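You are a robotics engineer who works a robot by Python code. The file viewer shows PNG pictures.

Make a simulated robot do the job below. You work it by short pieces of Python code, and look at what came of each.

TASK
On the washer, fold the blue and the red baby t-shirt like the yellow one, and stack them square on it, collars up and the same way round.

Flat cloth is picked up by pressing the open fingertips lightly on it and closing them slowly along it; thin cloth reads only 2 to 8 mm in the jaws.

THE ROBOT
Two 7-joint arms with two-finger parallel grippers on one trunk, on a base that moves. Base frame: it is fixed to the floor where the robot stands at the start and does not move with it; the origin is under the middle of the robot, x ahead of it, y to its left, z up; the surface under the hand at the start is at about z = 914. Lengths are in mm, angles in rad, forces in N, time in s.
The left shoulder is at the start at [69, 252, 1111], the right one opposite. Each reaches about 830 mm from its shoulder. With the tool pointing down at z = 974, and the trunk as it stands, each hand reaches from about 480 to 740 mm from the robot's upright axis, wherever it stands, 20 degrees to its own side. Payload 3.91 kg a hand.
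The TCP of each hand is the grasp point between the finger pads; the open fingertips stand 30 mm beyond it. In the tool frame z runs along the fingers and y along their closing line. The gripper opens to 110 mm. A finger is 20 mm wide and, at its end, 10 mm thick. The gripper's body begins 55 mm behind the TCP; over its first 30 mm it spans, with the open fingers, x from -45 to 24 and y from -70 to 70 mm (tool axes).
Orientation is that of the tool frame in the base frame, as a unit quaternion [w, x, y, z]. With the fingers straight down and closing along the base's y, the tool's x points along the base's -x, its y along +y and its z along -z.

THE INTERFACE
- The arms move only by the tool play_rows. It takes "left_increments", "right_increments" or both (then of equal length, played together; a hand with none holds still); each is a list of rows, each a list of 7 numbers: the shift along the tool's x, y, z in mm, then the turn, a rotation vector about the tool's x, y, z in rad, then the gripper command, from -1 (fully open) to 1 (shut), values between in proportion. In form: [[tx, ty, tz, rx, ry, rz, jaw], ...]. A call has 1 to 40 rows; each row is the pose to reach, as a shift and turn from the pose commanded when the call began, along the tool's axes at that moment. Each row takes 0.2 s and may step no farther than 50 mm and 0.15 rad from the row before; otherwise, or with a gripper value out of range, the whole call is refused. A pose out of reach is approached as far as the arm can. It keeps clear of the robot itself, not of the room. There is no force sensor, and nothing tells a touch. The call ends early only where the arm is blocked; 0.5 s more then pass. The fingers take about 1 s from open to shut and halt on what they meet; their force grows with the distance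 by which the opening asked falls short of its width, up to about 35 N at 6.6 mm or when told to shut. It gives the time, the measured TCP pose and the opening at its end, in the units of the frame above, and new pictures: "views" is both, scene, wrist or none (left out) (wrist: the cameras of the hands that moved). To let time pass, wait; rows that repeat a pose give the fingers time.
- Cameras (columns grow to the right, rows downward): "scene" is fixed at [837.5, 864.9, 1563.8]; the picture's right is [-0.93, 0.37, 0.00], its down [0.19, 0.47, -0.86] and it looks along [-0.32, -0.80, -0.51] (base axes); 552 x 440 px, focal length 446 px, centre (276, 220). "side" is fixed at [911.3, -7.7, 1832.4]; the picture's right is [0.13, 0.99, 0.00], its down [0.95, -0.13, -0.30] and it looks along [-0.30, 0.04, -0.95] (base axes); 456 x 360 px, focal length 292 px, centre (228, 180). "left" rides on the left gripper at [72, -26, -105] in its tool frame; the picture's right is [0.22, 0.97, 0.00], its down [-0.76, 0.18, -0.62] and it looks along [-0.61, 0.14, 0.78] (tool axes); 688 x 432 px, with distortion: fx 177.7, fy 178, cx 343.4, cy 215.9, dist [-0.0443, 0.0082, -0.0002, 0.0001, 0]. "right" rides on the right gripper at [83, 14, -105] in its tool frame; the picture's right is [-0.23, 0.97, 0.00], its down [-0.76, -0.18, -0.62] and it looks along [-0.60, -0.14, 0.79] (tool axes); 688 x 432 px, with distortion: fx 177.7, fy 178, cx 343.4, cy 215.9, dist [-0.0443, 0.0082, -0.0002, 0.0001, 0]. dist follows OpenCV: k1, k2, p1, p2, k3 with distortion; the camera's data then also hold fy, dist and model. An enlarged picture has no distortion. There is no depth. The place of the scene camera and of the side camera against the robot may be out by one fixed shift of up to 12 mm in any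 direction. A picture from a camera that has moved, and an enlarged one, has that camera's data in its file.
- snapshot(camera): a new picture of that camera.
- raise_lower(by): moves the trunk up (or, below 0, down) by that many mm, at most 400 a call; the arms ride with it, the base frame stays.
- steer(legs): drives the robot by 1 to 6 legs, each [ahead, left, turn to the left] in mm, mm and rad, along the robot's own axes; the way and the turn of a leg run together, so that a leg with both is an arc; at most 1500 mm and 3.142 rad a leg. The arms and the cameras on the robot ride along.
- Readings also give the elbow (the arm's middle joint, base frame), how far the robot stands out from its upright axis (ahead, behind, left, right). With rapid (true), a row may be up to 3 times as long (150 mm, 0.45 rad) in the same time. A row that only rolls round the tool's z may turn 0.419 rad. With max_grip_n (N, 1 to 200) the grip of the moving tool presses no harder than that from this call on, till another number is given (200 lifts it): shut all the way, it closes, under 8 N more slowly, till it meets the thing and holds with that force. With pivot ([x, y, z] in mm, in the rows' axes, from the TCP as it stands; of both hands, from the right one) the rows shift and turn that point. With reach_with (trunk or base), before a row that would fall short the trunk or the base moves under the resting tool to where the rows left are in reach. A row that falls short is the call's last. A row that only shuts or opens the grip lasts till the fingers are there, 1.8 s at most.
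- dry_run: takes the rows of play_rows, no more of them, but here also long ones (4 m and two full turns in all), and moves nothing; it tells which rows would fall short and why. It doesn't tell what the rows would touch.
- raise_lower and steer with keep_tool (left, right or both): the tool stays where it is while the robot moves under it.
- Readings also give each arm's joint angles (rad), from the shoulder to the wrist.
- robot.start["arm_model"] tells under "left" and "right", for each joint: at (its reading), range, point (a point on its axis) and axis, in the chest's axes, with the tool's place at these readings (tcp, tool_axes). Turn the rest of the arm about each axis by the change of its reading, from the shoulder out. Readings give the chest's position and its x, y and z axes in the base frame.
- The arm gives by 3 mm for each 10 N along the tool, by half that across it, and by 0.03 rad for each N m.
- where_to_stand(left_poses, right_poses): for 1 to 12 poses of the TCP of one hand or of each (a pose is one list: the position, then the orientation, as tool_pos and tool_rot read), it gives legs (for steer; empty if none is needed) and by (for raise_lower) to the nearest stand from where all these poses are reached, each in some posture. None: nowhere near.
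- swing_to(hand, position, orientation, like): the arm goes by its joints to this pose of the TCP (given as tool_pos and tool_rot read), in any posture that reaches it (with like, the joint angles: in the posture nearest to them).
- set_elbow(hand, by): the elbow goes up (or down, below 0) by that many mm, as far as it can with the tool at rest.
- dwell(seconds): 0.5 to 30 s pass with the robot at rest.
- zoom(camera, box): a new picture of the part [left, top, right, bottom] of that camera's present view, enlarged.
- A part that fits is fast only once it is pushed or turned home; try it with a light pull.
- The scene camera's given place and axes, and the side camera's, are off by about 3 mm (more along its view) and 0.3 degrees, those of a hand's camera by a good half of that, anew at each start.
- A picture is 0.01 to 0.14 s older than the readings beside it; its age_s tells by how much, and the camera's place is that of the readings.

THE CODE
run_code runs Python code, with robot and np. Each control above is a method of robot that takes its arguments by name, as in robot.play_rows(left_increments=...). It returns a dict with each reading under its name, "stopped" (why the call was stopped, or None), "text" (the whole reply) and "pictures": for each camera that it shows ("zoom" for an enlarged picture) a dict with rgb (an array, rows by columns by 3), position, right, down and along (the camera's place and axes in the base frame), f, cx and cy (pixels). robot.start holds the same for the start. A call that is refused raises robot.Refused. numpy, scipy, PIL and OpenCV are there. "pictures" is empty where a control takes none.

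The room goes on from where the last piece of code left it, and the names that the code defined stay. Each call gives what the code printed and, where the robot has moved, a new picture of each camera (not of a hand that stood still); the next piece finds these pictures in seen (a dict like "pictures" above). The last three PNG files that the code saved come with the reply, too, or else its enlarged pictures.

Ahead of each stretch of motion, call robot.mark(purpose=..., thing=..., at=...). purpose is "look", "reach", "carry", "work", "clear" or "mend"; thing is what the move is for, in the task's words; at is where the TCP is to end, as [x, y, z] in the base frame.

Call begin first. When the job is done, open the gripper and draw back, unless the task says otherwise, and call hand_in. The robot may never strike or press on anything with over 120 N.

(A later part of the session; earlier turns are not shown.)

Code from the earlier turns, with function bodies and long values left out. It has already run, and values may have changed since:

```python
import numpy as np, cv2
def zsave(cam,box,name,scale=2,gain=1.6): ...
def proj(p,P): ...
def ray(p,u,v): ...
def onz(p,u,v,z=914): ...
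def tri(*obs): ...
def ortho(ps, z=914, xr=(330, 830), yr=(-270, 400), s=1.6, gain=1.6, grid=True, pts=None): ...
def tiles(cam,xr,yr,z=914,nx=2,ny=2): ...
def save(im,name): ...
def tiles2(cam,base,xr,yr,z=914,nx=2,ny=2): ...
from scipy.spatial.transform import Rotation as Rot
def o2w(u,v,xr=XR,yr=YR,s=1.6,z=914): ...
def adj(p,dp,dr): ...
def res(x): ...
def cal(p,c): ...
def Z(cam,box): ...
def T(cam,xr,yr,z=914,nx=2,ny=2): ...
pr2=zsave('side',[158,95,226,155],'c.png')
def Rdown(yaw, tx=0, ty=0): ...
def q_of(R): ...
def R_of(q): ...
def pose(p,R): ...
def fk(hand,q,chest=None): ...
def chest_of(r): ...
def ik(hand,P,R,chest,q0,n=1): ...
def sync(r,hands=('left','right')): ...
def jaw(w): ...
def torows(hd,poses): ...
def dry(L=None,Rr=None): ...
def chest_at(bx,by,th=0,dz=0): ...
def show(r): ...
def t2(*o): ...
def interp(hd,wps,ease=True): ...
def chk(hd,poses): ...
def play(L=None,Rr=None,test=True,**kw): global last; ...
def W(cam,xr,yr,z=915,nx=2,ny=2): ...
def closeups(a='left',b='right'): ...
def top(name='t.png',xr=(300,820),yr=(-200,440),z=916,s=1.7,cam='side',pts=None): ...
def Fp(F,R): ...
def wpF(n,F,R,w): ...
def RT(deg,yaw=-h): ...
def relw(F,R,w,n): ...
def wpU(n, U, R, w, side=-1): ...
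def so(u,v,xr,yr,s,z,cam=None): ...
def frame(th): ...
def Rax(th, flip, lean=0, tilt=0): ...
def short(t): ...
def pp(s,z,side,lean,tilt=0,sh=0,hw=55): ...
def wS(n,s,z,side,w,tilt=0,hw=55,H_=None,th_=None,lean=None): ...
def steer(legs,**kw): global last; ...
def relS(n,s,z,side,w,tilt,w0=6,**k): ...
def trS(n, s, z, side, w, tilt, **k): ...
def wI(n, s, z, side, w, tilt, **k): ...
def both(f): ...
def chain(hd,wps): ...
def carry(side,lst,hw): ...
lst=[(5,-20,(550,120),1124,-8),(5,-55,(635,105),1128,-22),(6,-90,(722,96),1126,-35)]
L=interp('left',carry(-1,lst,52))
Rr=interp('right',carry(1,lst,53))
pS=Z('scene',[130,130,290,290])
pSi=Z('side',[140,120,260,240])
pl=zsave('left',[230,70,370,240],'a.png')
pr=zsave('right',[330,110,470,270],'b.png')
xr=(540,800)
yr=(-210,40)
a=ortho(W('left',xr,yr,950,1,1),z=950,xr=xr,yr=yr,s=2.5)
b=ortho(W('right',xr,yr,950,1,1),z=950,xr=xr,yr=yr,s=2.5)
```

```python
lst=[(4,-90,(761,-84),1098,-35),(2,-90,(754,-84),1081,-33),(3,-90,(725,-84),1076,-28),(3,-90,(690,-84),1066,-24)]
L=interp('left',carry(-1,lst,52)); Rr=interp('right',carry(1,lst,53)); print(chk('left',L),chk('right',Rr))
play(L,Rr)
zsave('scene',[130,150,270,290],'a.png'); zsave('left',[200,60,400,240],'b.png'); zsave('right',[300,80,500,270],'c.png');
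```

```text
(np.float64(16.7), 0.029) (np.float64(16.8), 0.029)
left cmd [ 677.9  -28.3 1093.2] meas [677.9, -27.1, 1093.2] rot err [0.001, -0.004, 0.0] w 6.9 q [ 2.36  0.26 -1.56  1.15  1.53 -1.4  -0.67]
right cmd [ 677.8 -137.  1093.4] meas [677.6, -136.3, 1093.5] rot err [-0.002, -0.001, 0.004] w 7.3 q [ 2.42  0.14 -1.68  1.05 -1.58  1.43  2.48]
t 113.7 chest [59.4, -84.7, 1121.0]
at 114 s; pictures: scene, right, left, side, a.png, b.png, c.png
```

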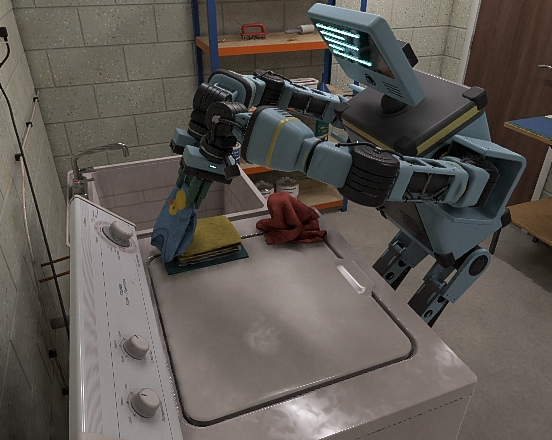

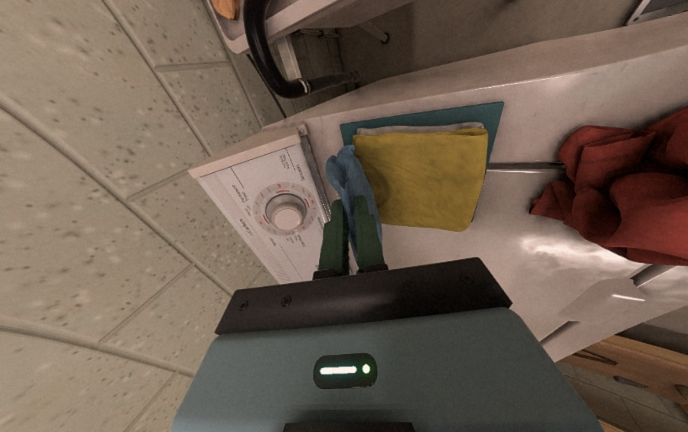

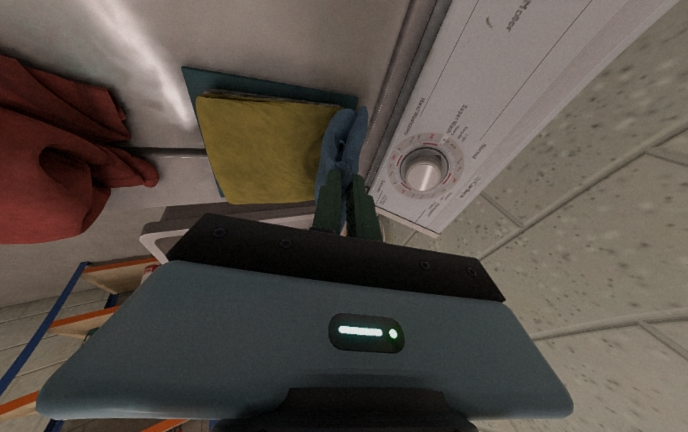

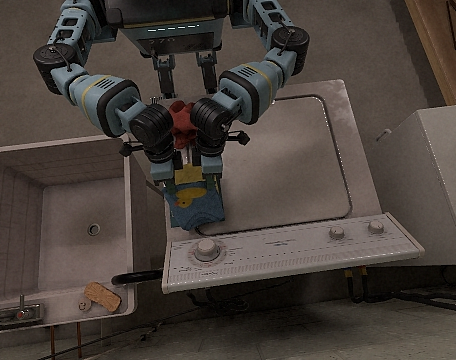

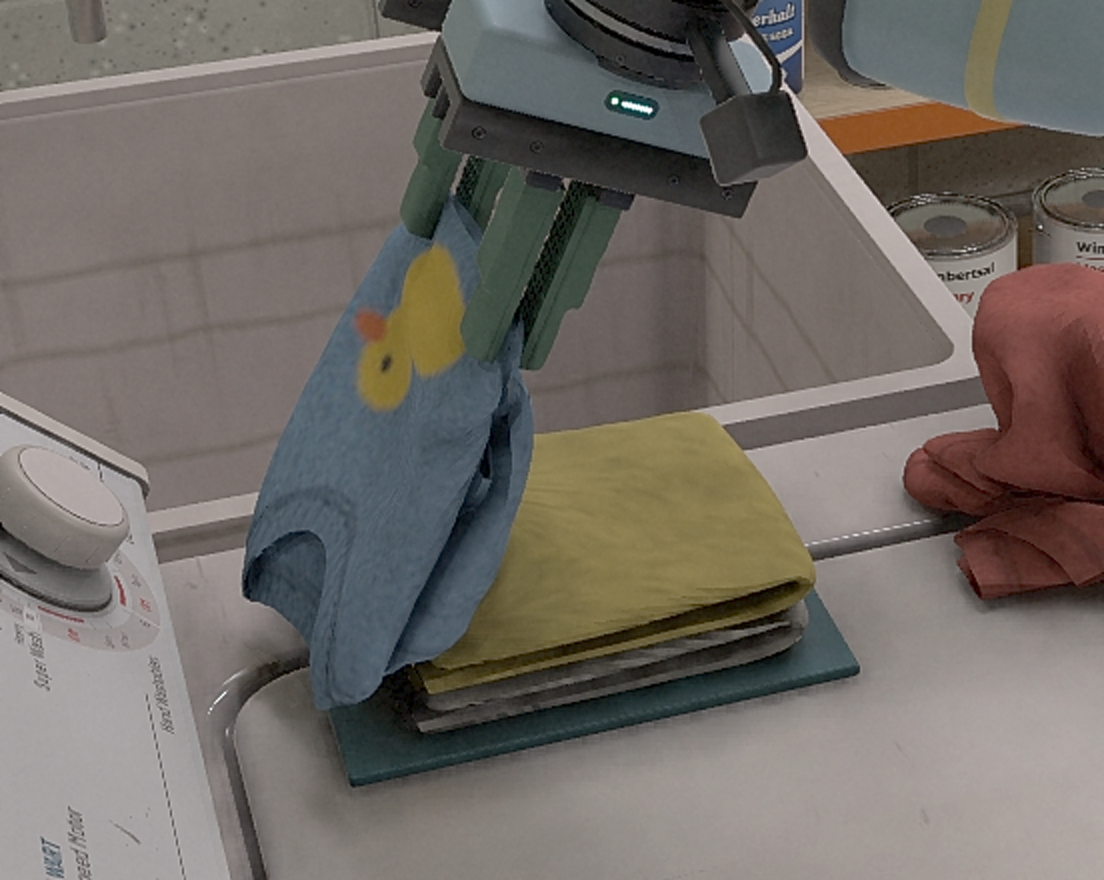

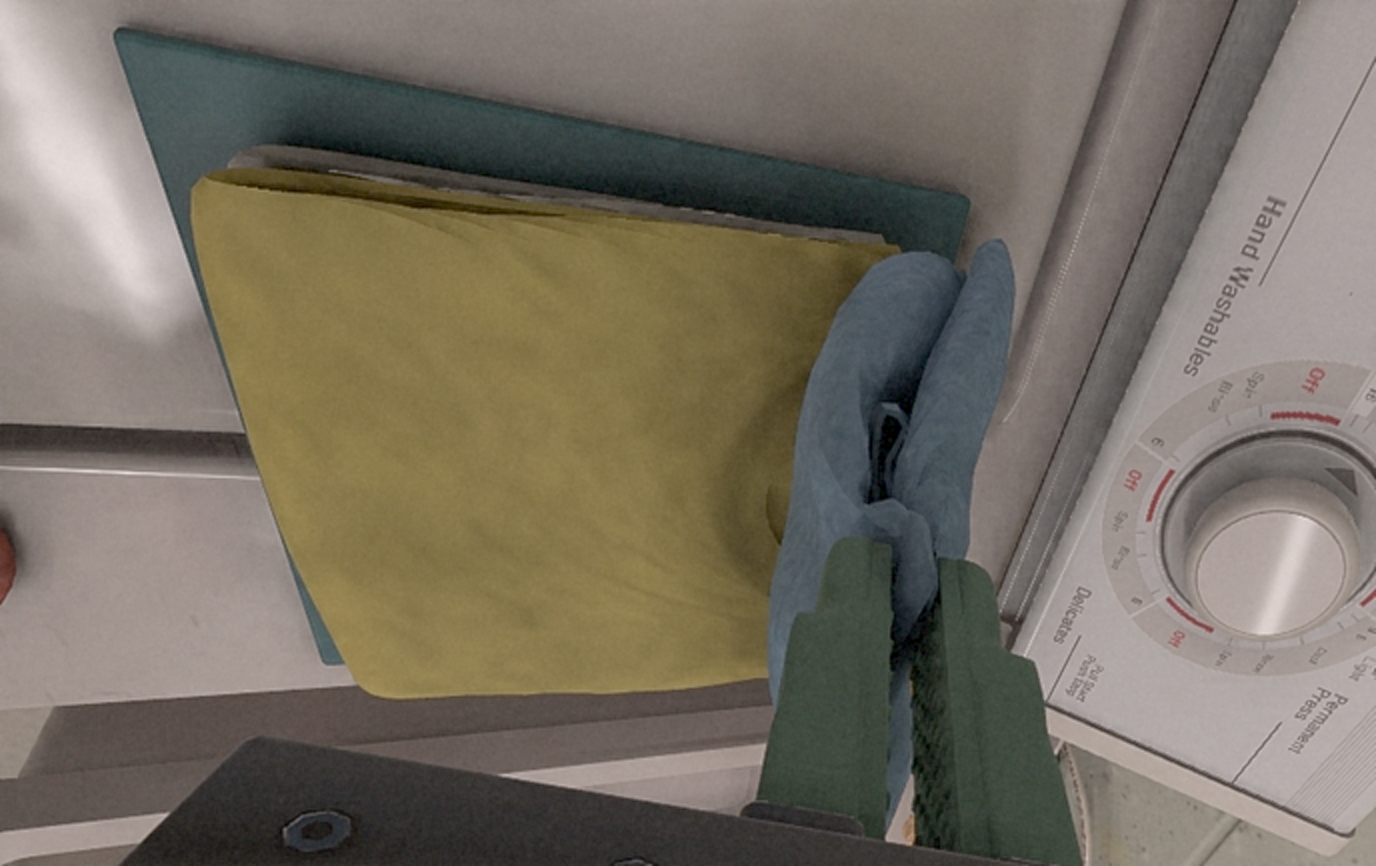

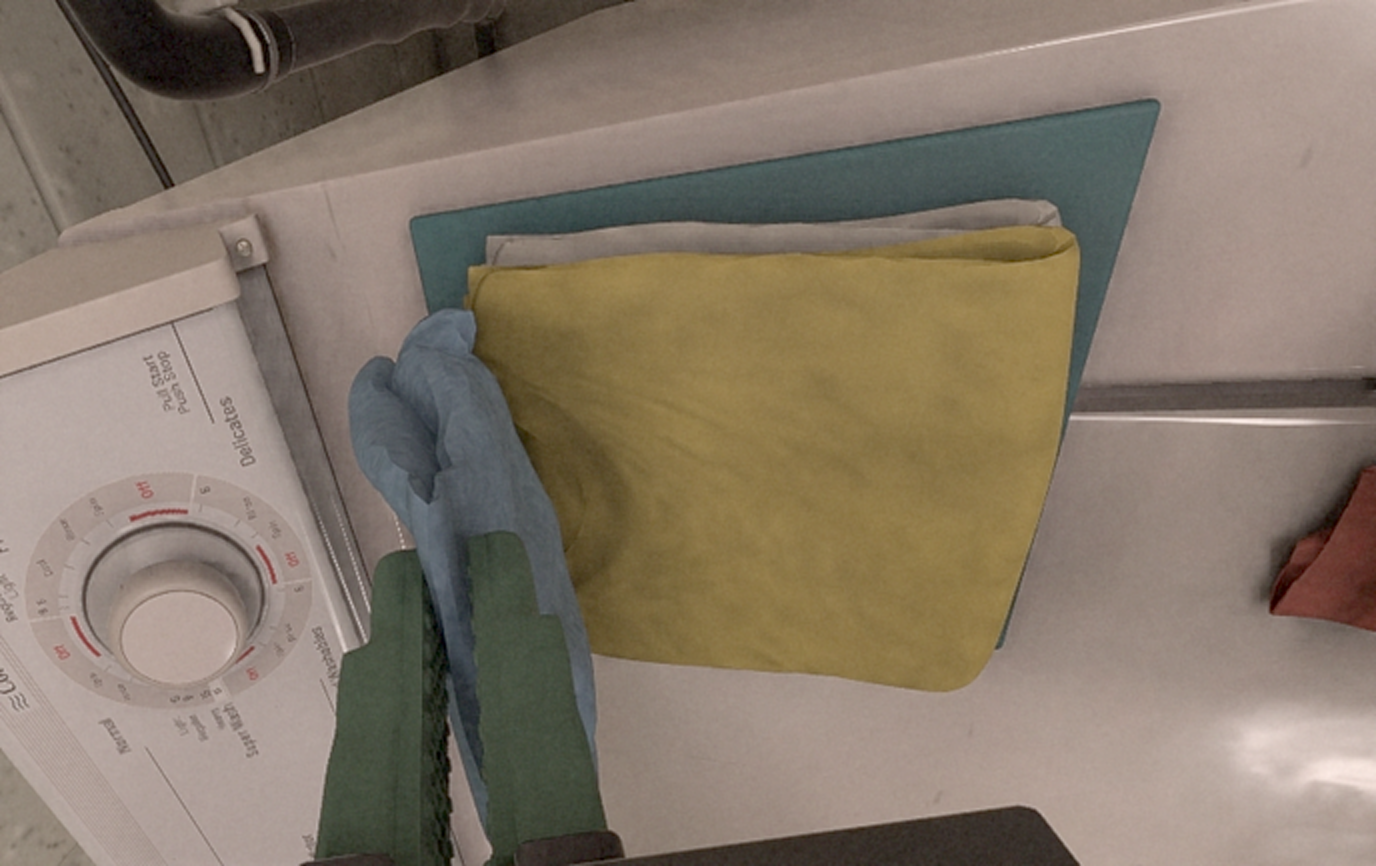

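```python
lst=[(3,-90,(655,-84),1041,-24),(3,-90,(626,-84),1008,-26),(4,-90,(604,-84),970,-28)]
L=interp('left',carry(-1,lst,52)); Rr=interp('right',carry(1,lst,53))
play(L,Rr)
zsave('scene',[140,180,270,290],'a.png'); top(z=965,xr=(540,800),yr=(-210,40),s=3); closeups()
```

```text
left cmd [590.  -28.3 996.3] meas [589.9, -27.0, 997.4] rot err [-0.001, 0.001, -0.005] w 6.9 q [ 2.26  0.45 -1.66  1.74  1.3  -1.29 -0.25]
right cmd [ 589.9 -137.   996.5] meas [589.8, -135.4, 997.5] rot err [-0.006, 0.003, 0.0] w 7.6 q [ 2.37  0.33 -1.79  1.66 -1.78  1.32  2.95]
t 116.2 chest [58.9, -84.7, 1122.2]
at 116 s; pictures: scene, right, left, side, a.png, t.png, w.png
```

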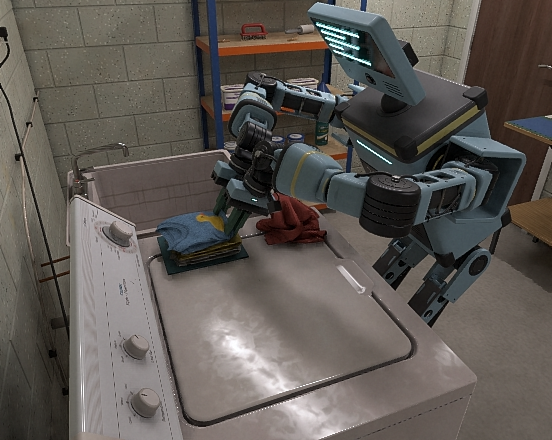

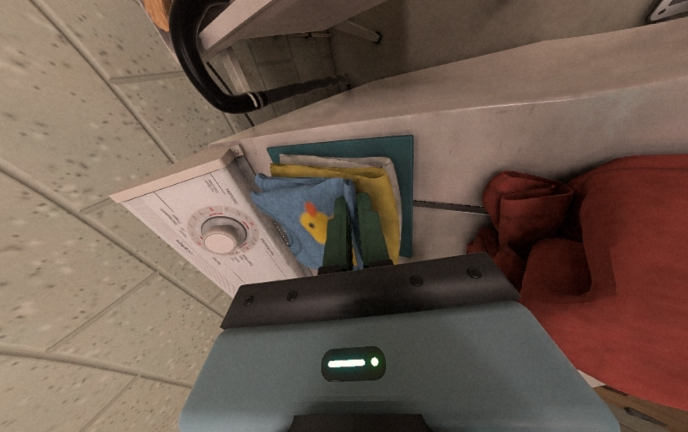

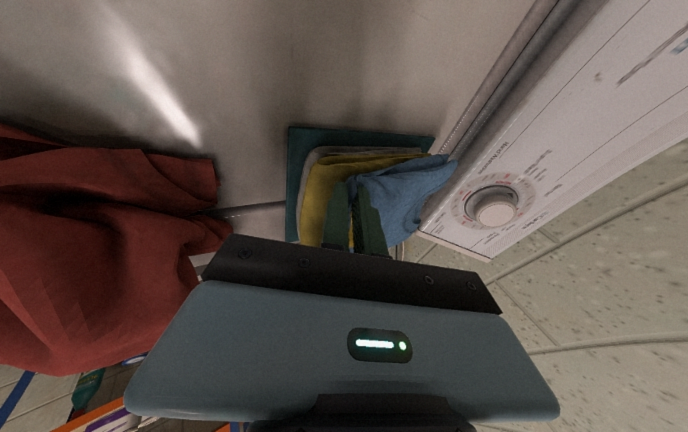

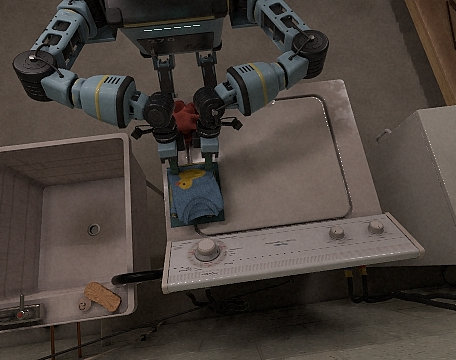

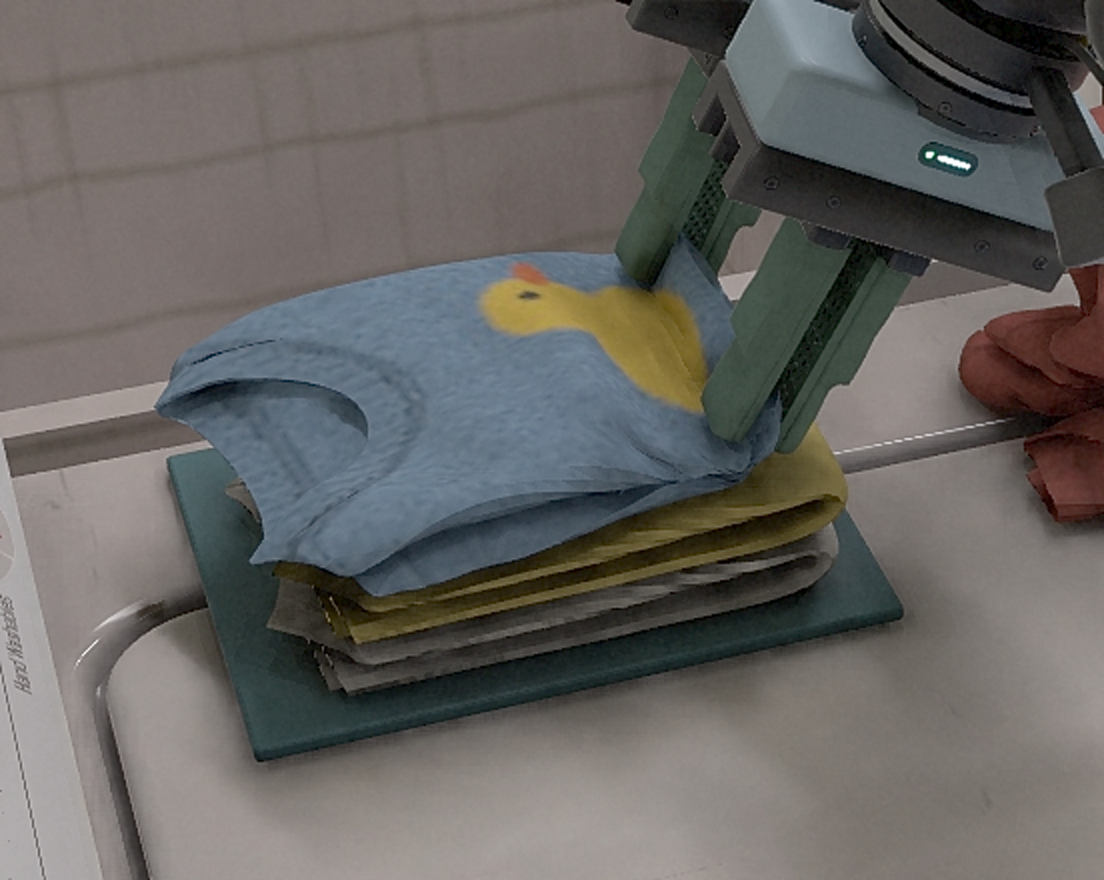

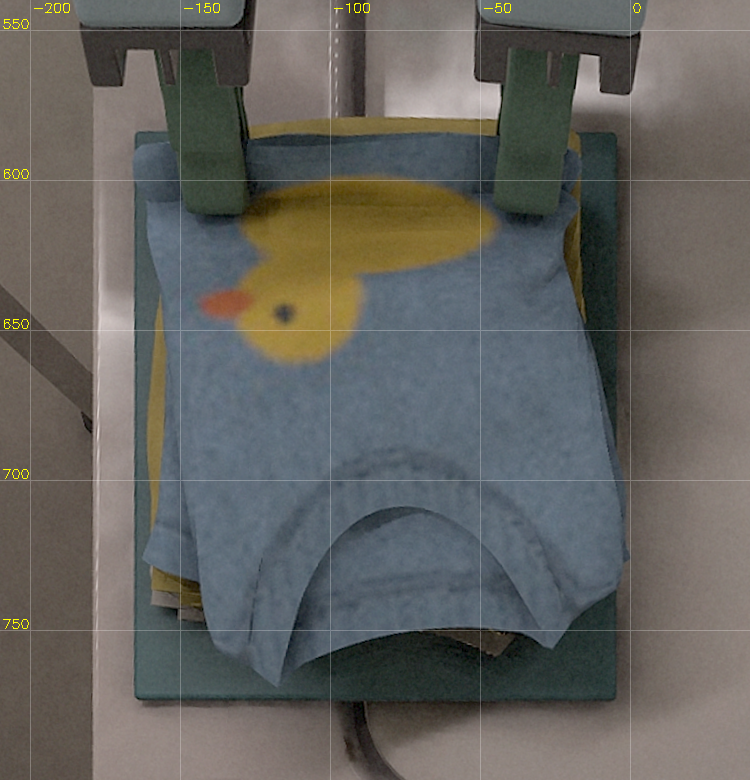

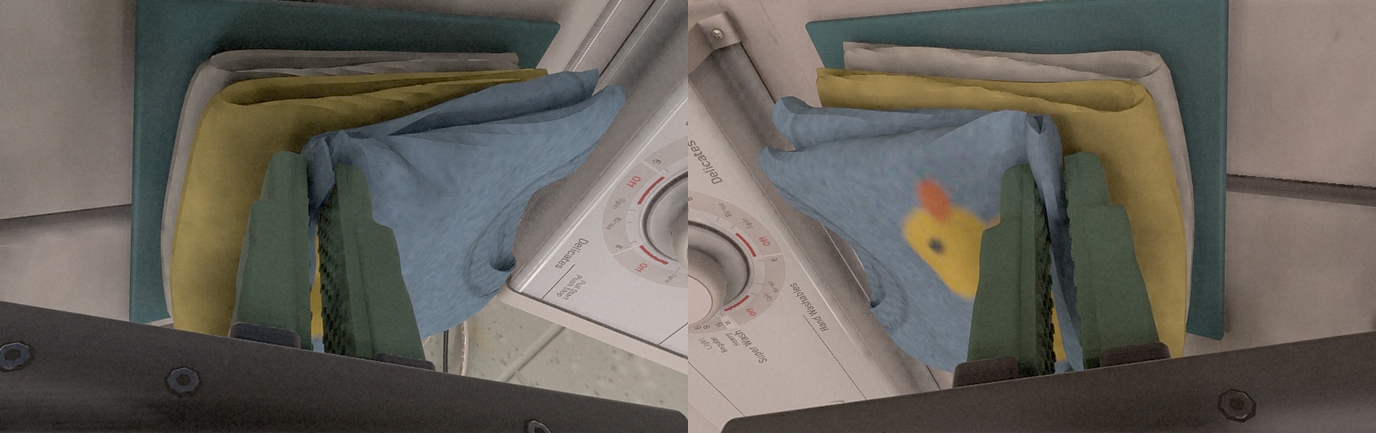

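```python
lst=[(4,-96,(597,-82),975,-28),(3,-96,(595,-81),964,-28)]
L=interp('left',carry(-1,lst,52)); Rr=interp('right',carry(1,lst,53))
play(L,Rr)
zsave('scene',[140,180,270,290],'a.png'); top(z=965,xr=(540,800),yr=(-210,40),s=3)
```

```text
left cmd [586.9 -24.2 990.3] meas [586.5, -23.3, 993.3] rot err [-0.002, -0.003, -0.002] w 7.3 q [ 2.27  0.49 -1.67  1.77  1.32 -1.23 -0.35]
right cmd [ 575.5 -132.2  990.5] meas [574.6, -131.2, 993.5] rot err [-0.005, -0.004, 0.001] w 7.9 q [ 2.11  0.32 -1.46  1.7  -2.02  1.63  3.01]
t 118.1 chest [58.6, -84.7, 1120.1]
at 118 s; pictures: scene, right, left, side, a.png, t.png
```

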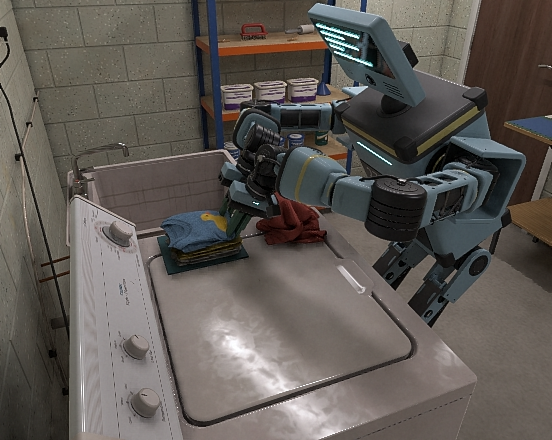

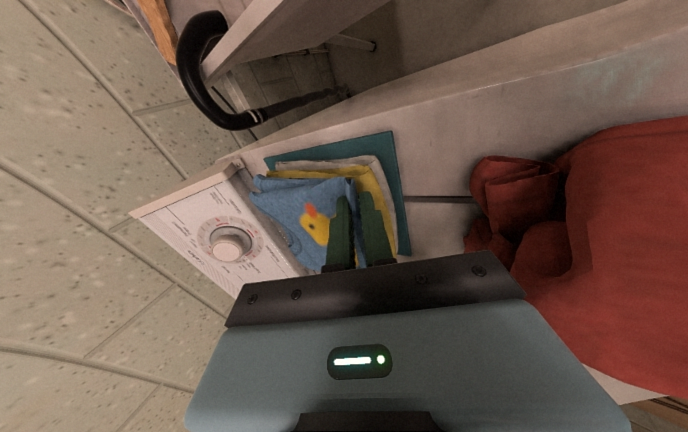

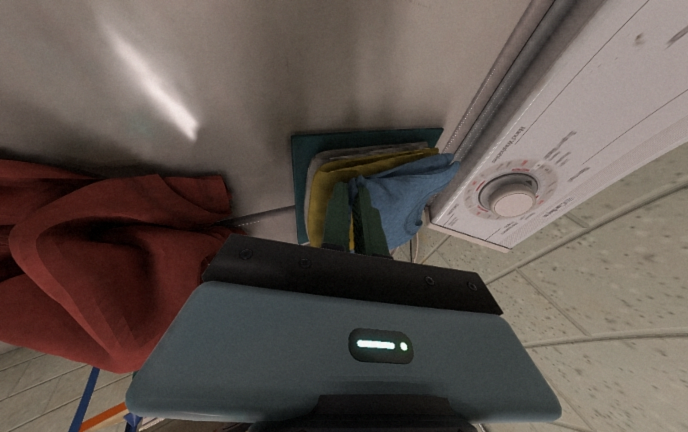

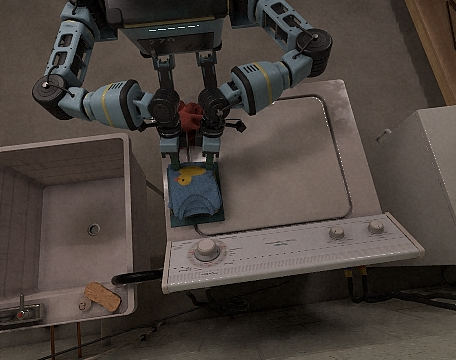

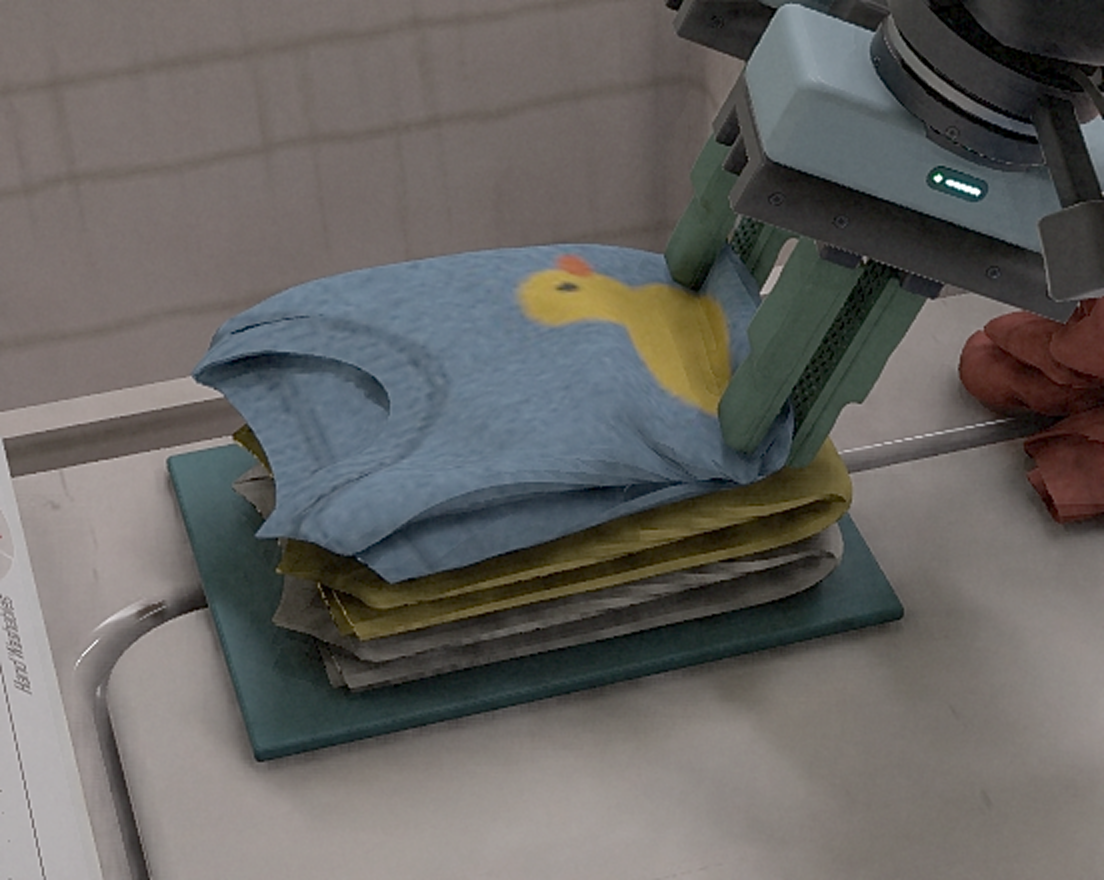

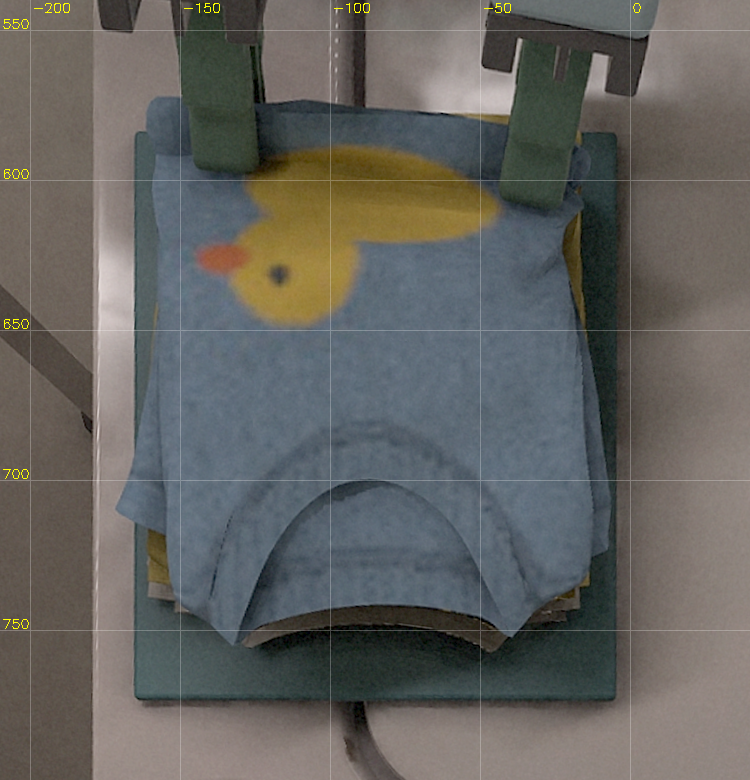

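```python
th=np.radians(-94); H=np.array([595,-81,0.])
L=interp('left',[wI(2,-5,966,-1,18,-28,hw=52),wI(4,-26,969,-1,42,-24,hw=52)],ease=False)
Rr=interp('right',[wI(2,-7,966,1,18,-28,hw=53),wI(4,-28,969,1,42,-24,hw=53)],ease=False)
robot.mark(purpose='clear',thing='blue t-shirt',at=list(Rr[-1][0]))
play(L,Rr)
zsave('scene',[140,180,270,290],'a.png'); closeups()
```

```text
left cmd [ 580.   -24.2 1004.7] meas [579.8, -23.7, 1005.0] rot err [0.0, -0.002, 0.002] w 42.2 q [ 2.29  0.47 -1.64  1.74  1.4  -1.3  -0.35]
right cmd [ 570.3 -132.4 1004.9] meas [570.3, -131.8, 1005.3] rot err [0.002, -0.002, -0.002] w 42.2 q [ 2.12  0.32 -1.42  1.68 -1.93  1.66  2.95]
t 119.7 chest [59.6, -85.1, 1120.1]
at 120 s; pictures: scene, right, left, side, a.png, w.png
```

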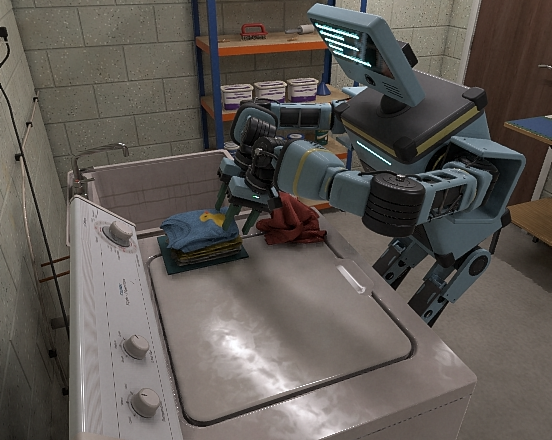

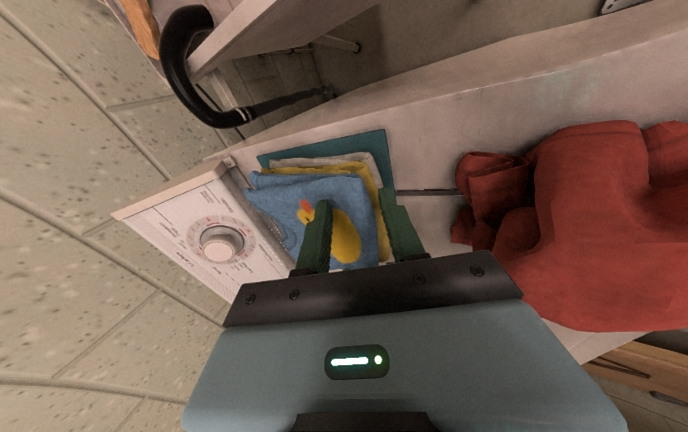

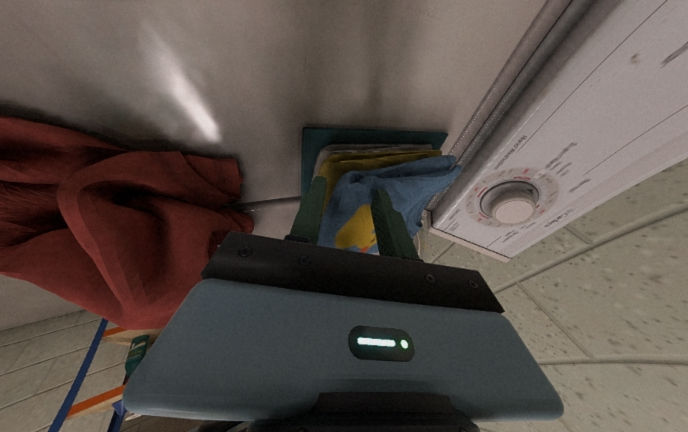

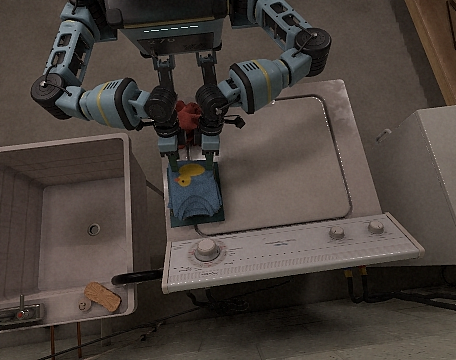

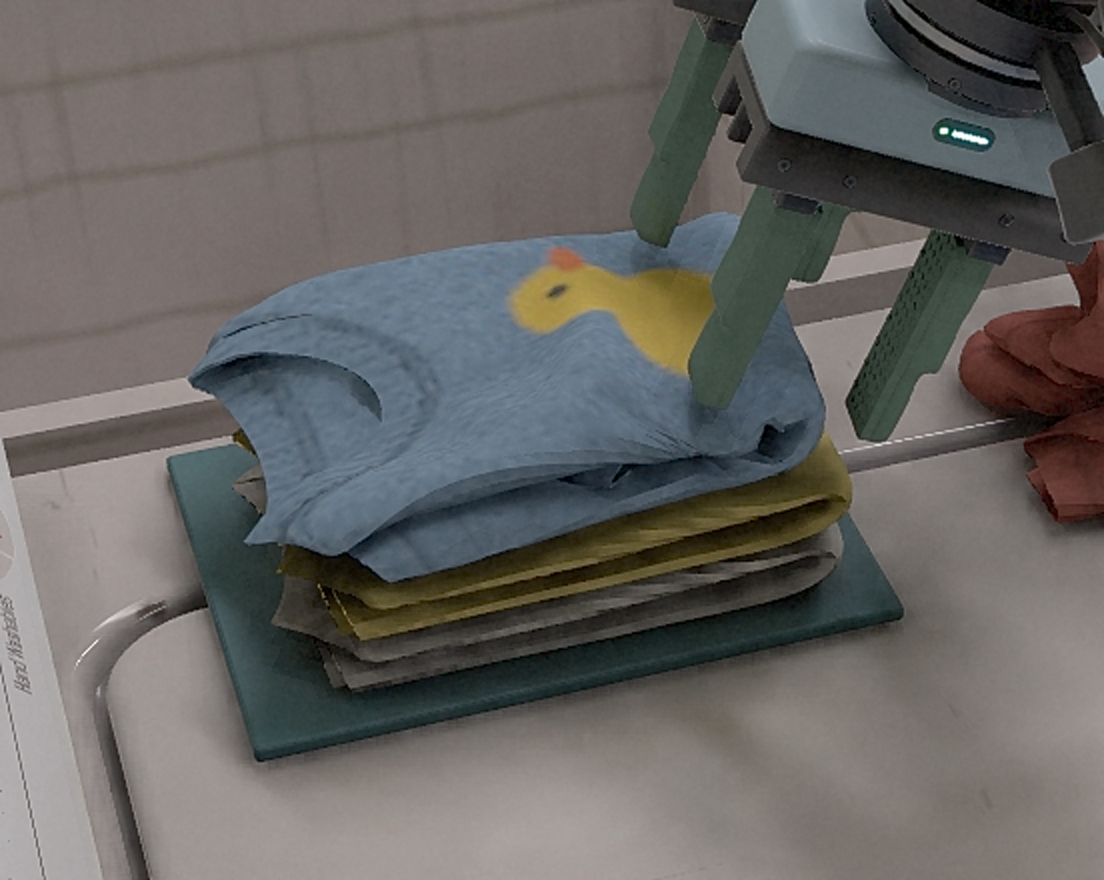

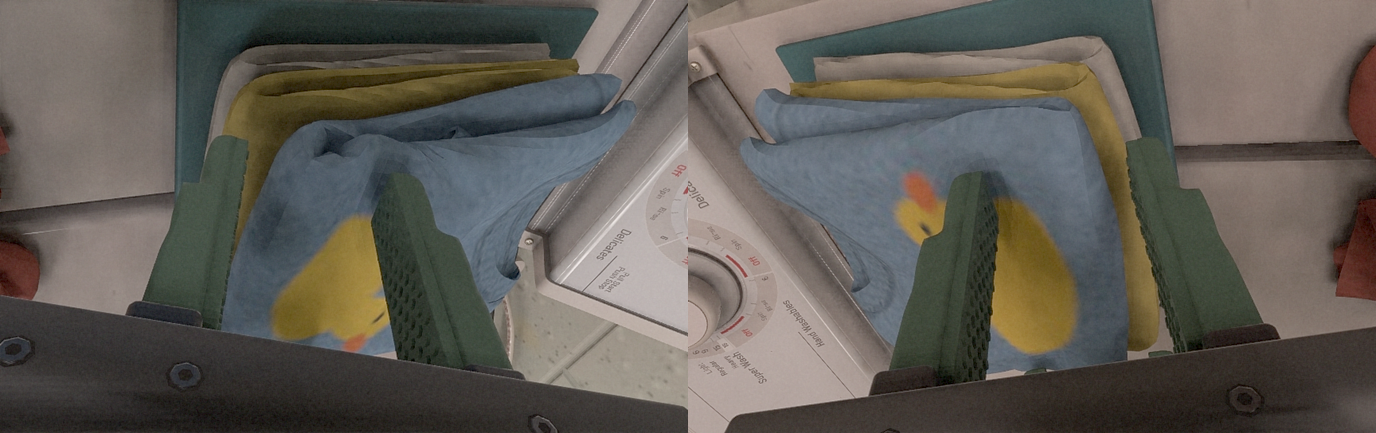

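```python
prA=zsave('right',[440,110,688,340],'a.png',gain=2.0); plA=zsave('left',[0,110,260,340],'b.png',gain=2.0); psA=cal(zsave('scene',[250,185,335,253],'c.png',gain=2.0),'scene')
```

```text
at 120 s; pictures: a.png, b.png, c.png
```

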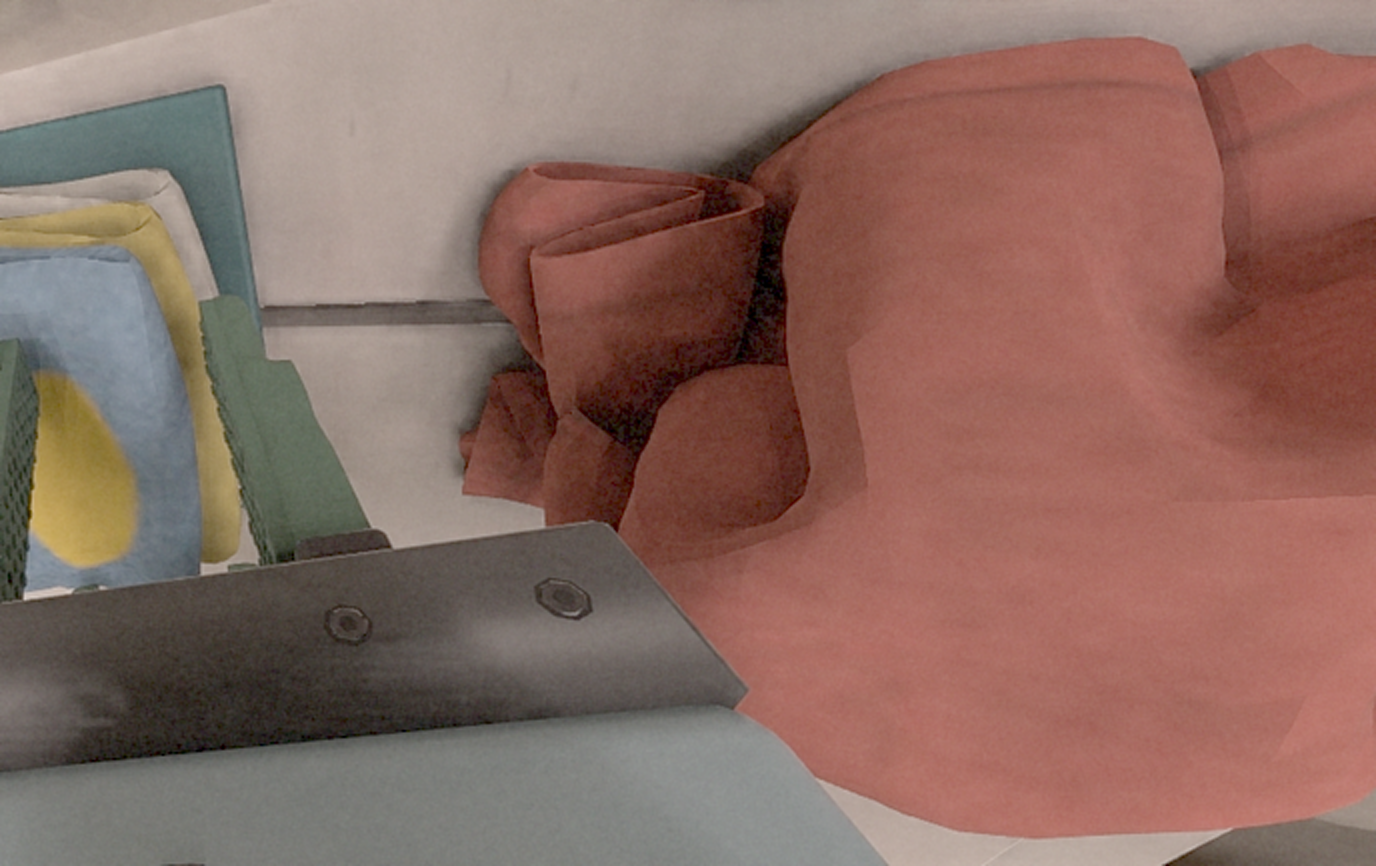

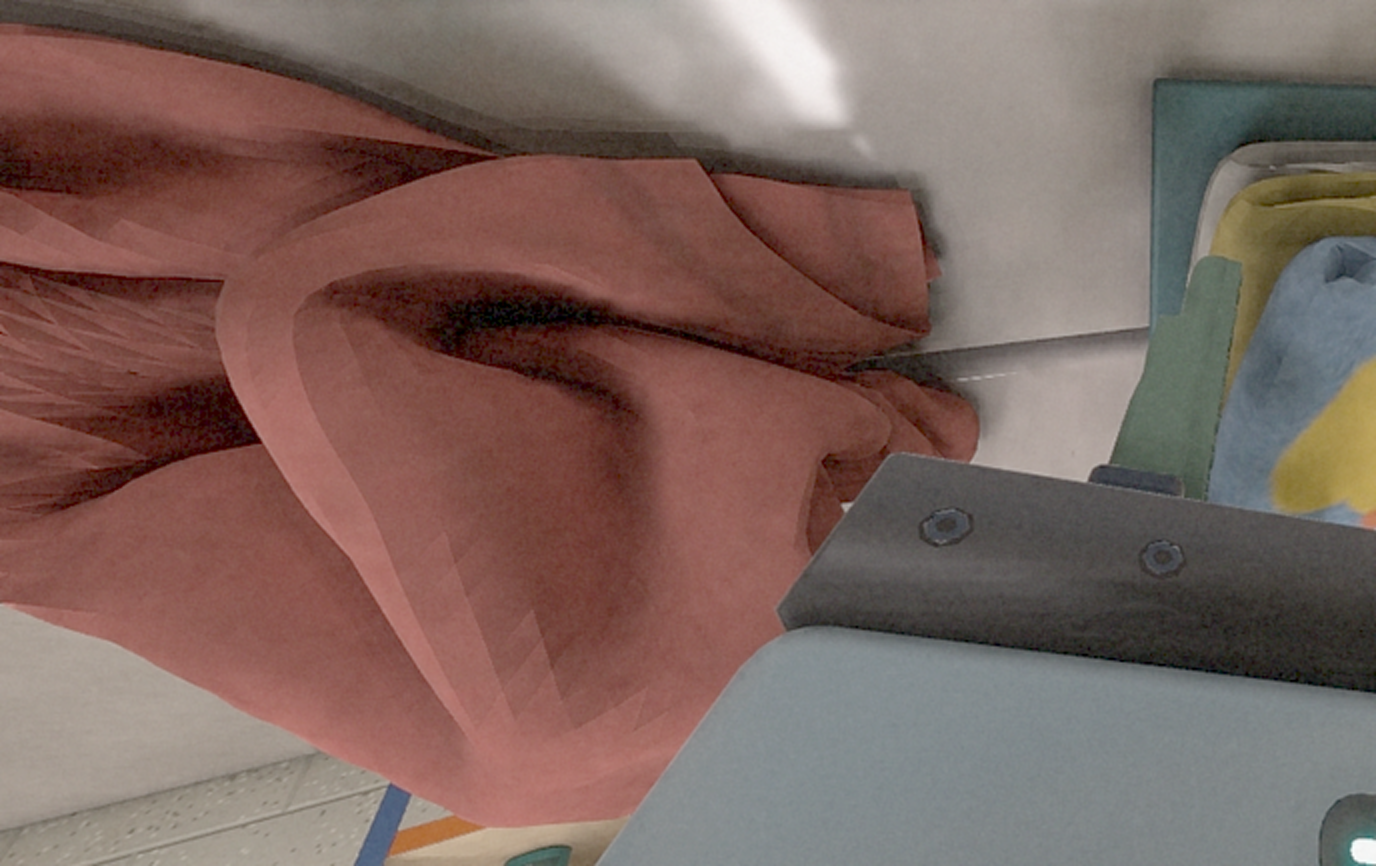

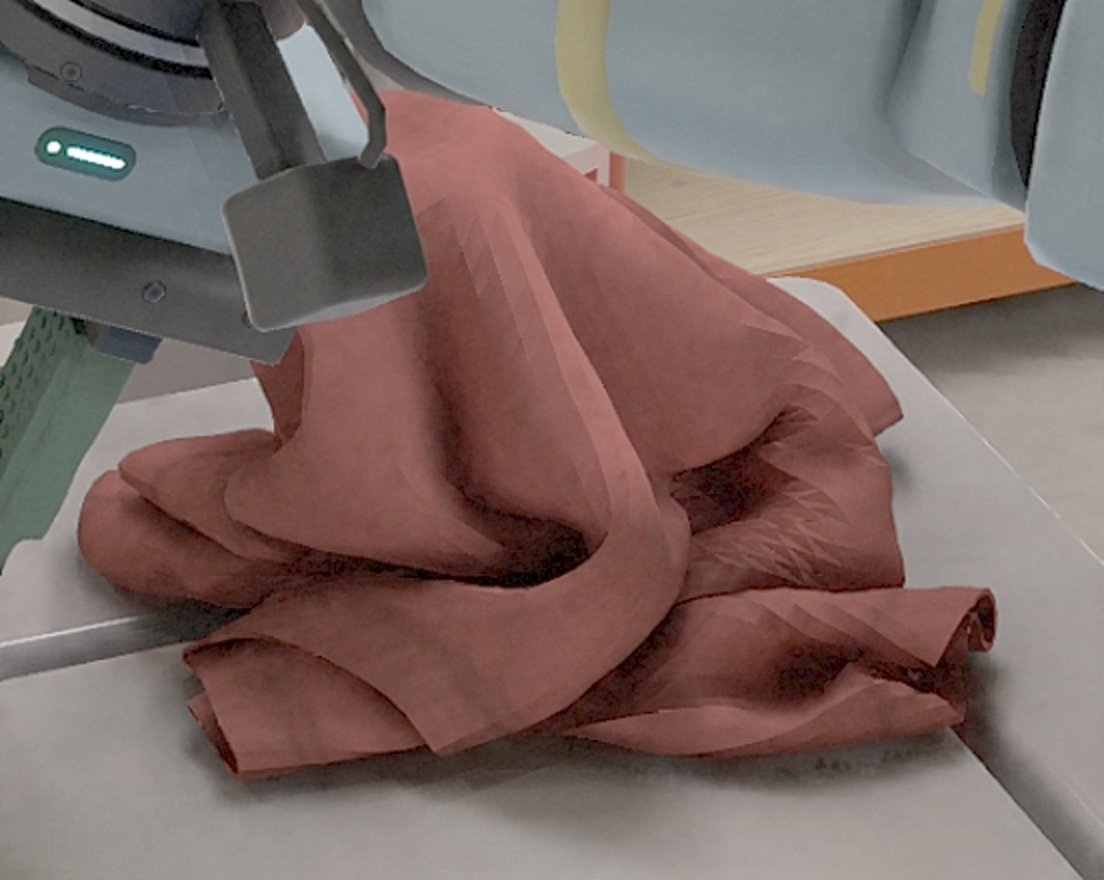

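```python
psi=cal(pr2,'side')   # first side picture of the heap
print('upper tip',t2((prA,532,257),(psi,288,597),(psA,120,468)))
print('bend',t2((prA,762,203),(psi,257,481)))
print('lower tip',t2((prA,532,165),(psi,244,628)))
print('collar tip A',t2((psi,470,611),(psA,185,657),(plA,928,330)))
print('collar back',t2((psi,637,606),(psA,238,772),(plA,910,192)))
print('neck front',t2((psi,660,481),(psA,437,753),(plA,697,160)))
print('roll',t2((psi,598,87),(psA,985,588)),t2((psi,668,146),(psA,936,664)),t2((psi,698,153),(psA,962,718)))
```

```text
upper tip (array([ 495.2, -127.1,  935. ]), [0.1, 0.6, 0.7])
bend (array([ 457.2, -133.4,  930.2]), [0.2, 0.2])
lower tip (array([ 495.6, -142.3,  917.8]), [0.0, 0.0])
collar tip A (array([496.4, -77.7, 913.6]), [1.3, 4.1, 5.0])
collar back (array([503.2, -29.4, 917.7]), [2.2, 3.6, 5.3])
neck front (array([466.1, -18.2, 920.4]), [2.8, 2.9, 5.0])
roll (array([343.3, -24.3, 930.1]), [0.3, 0.3]) (array([363.6,  -6.1, 927.2]), [0.4, 0.4]) (array([361.7,   2.5, 918.8]), [0.6, 0.6])
at 120 s; pictures: none, as the robot has not moved
```

```python
def Rgen(yaw,lean_dir=None,deg=0):
    R=Rdown(np.radians(yaw))
    if deg:
        d=np.array([lean_dir[0],lean_dir[1],0.]); d/=np.linalg.norm(d)
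        R=Rot.from_rotvec(np.cross([0,0,1.],d)*np.radians(deg)).as_matrix()@R
    return R
Rc=Rgen(-180,(0,-1),8)
L=interp('left',[(3,(568,-18,1040),RT(-18),42),(11,(480,150,1110),RT(0),40)])
Rr=interp('right',[(3,(558,-134,1045),Rgen(-258,(-1,0),18),40),wpF(11,(484,-131,985),Rc,36)])
print(chk('left',L),chk('right',Rr))
robot.mark(purpose='reach',thing='red t-shirt',at=[484,-135,946])
play(L,Rr); closeups(); top(z=968,xr=(540,800),yr=(-210,40),s=3); zsave('scene',[140,170,340,290],'a.png');
```

```text
(np.float64(25.6), 0.064) (np.float64(19.9), 0.125)
left cmd [ 480.  150. 1110.] meas [480.2, 151.4, 1109.2] rot err [-0.003, -0.0, -0.001] w 40.6 q [ 2.48  0.83 -1.52  1.81  1.92 -1.83 -0.53]
right cmd [ 484.  -135.2 1014.7] meas [483.9, -133.9, 1014.9] rot err [-0.002, 0.004, 0.004] w 37.3 q [ 2.07  0.4  -1.29  1.75 -1.49  1.71  1.36]
t 123.1 chest [59.4, -84.8, 1121.4]
at 123 s; pictures: scene, right, left, side, w.png, t.png, a.png
```

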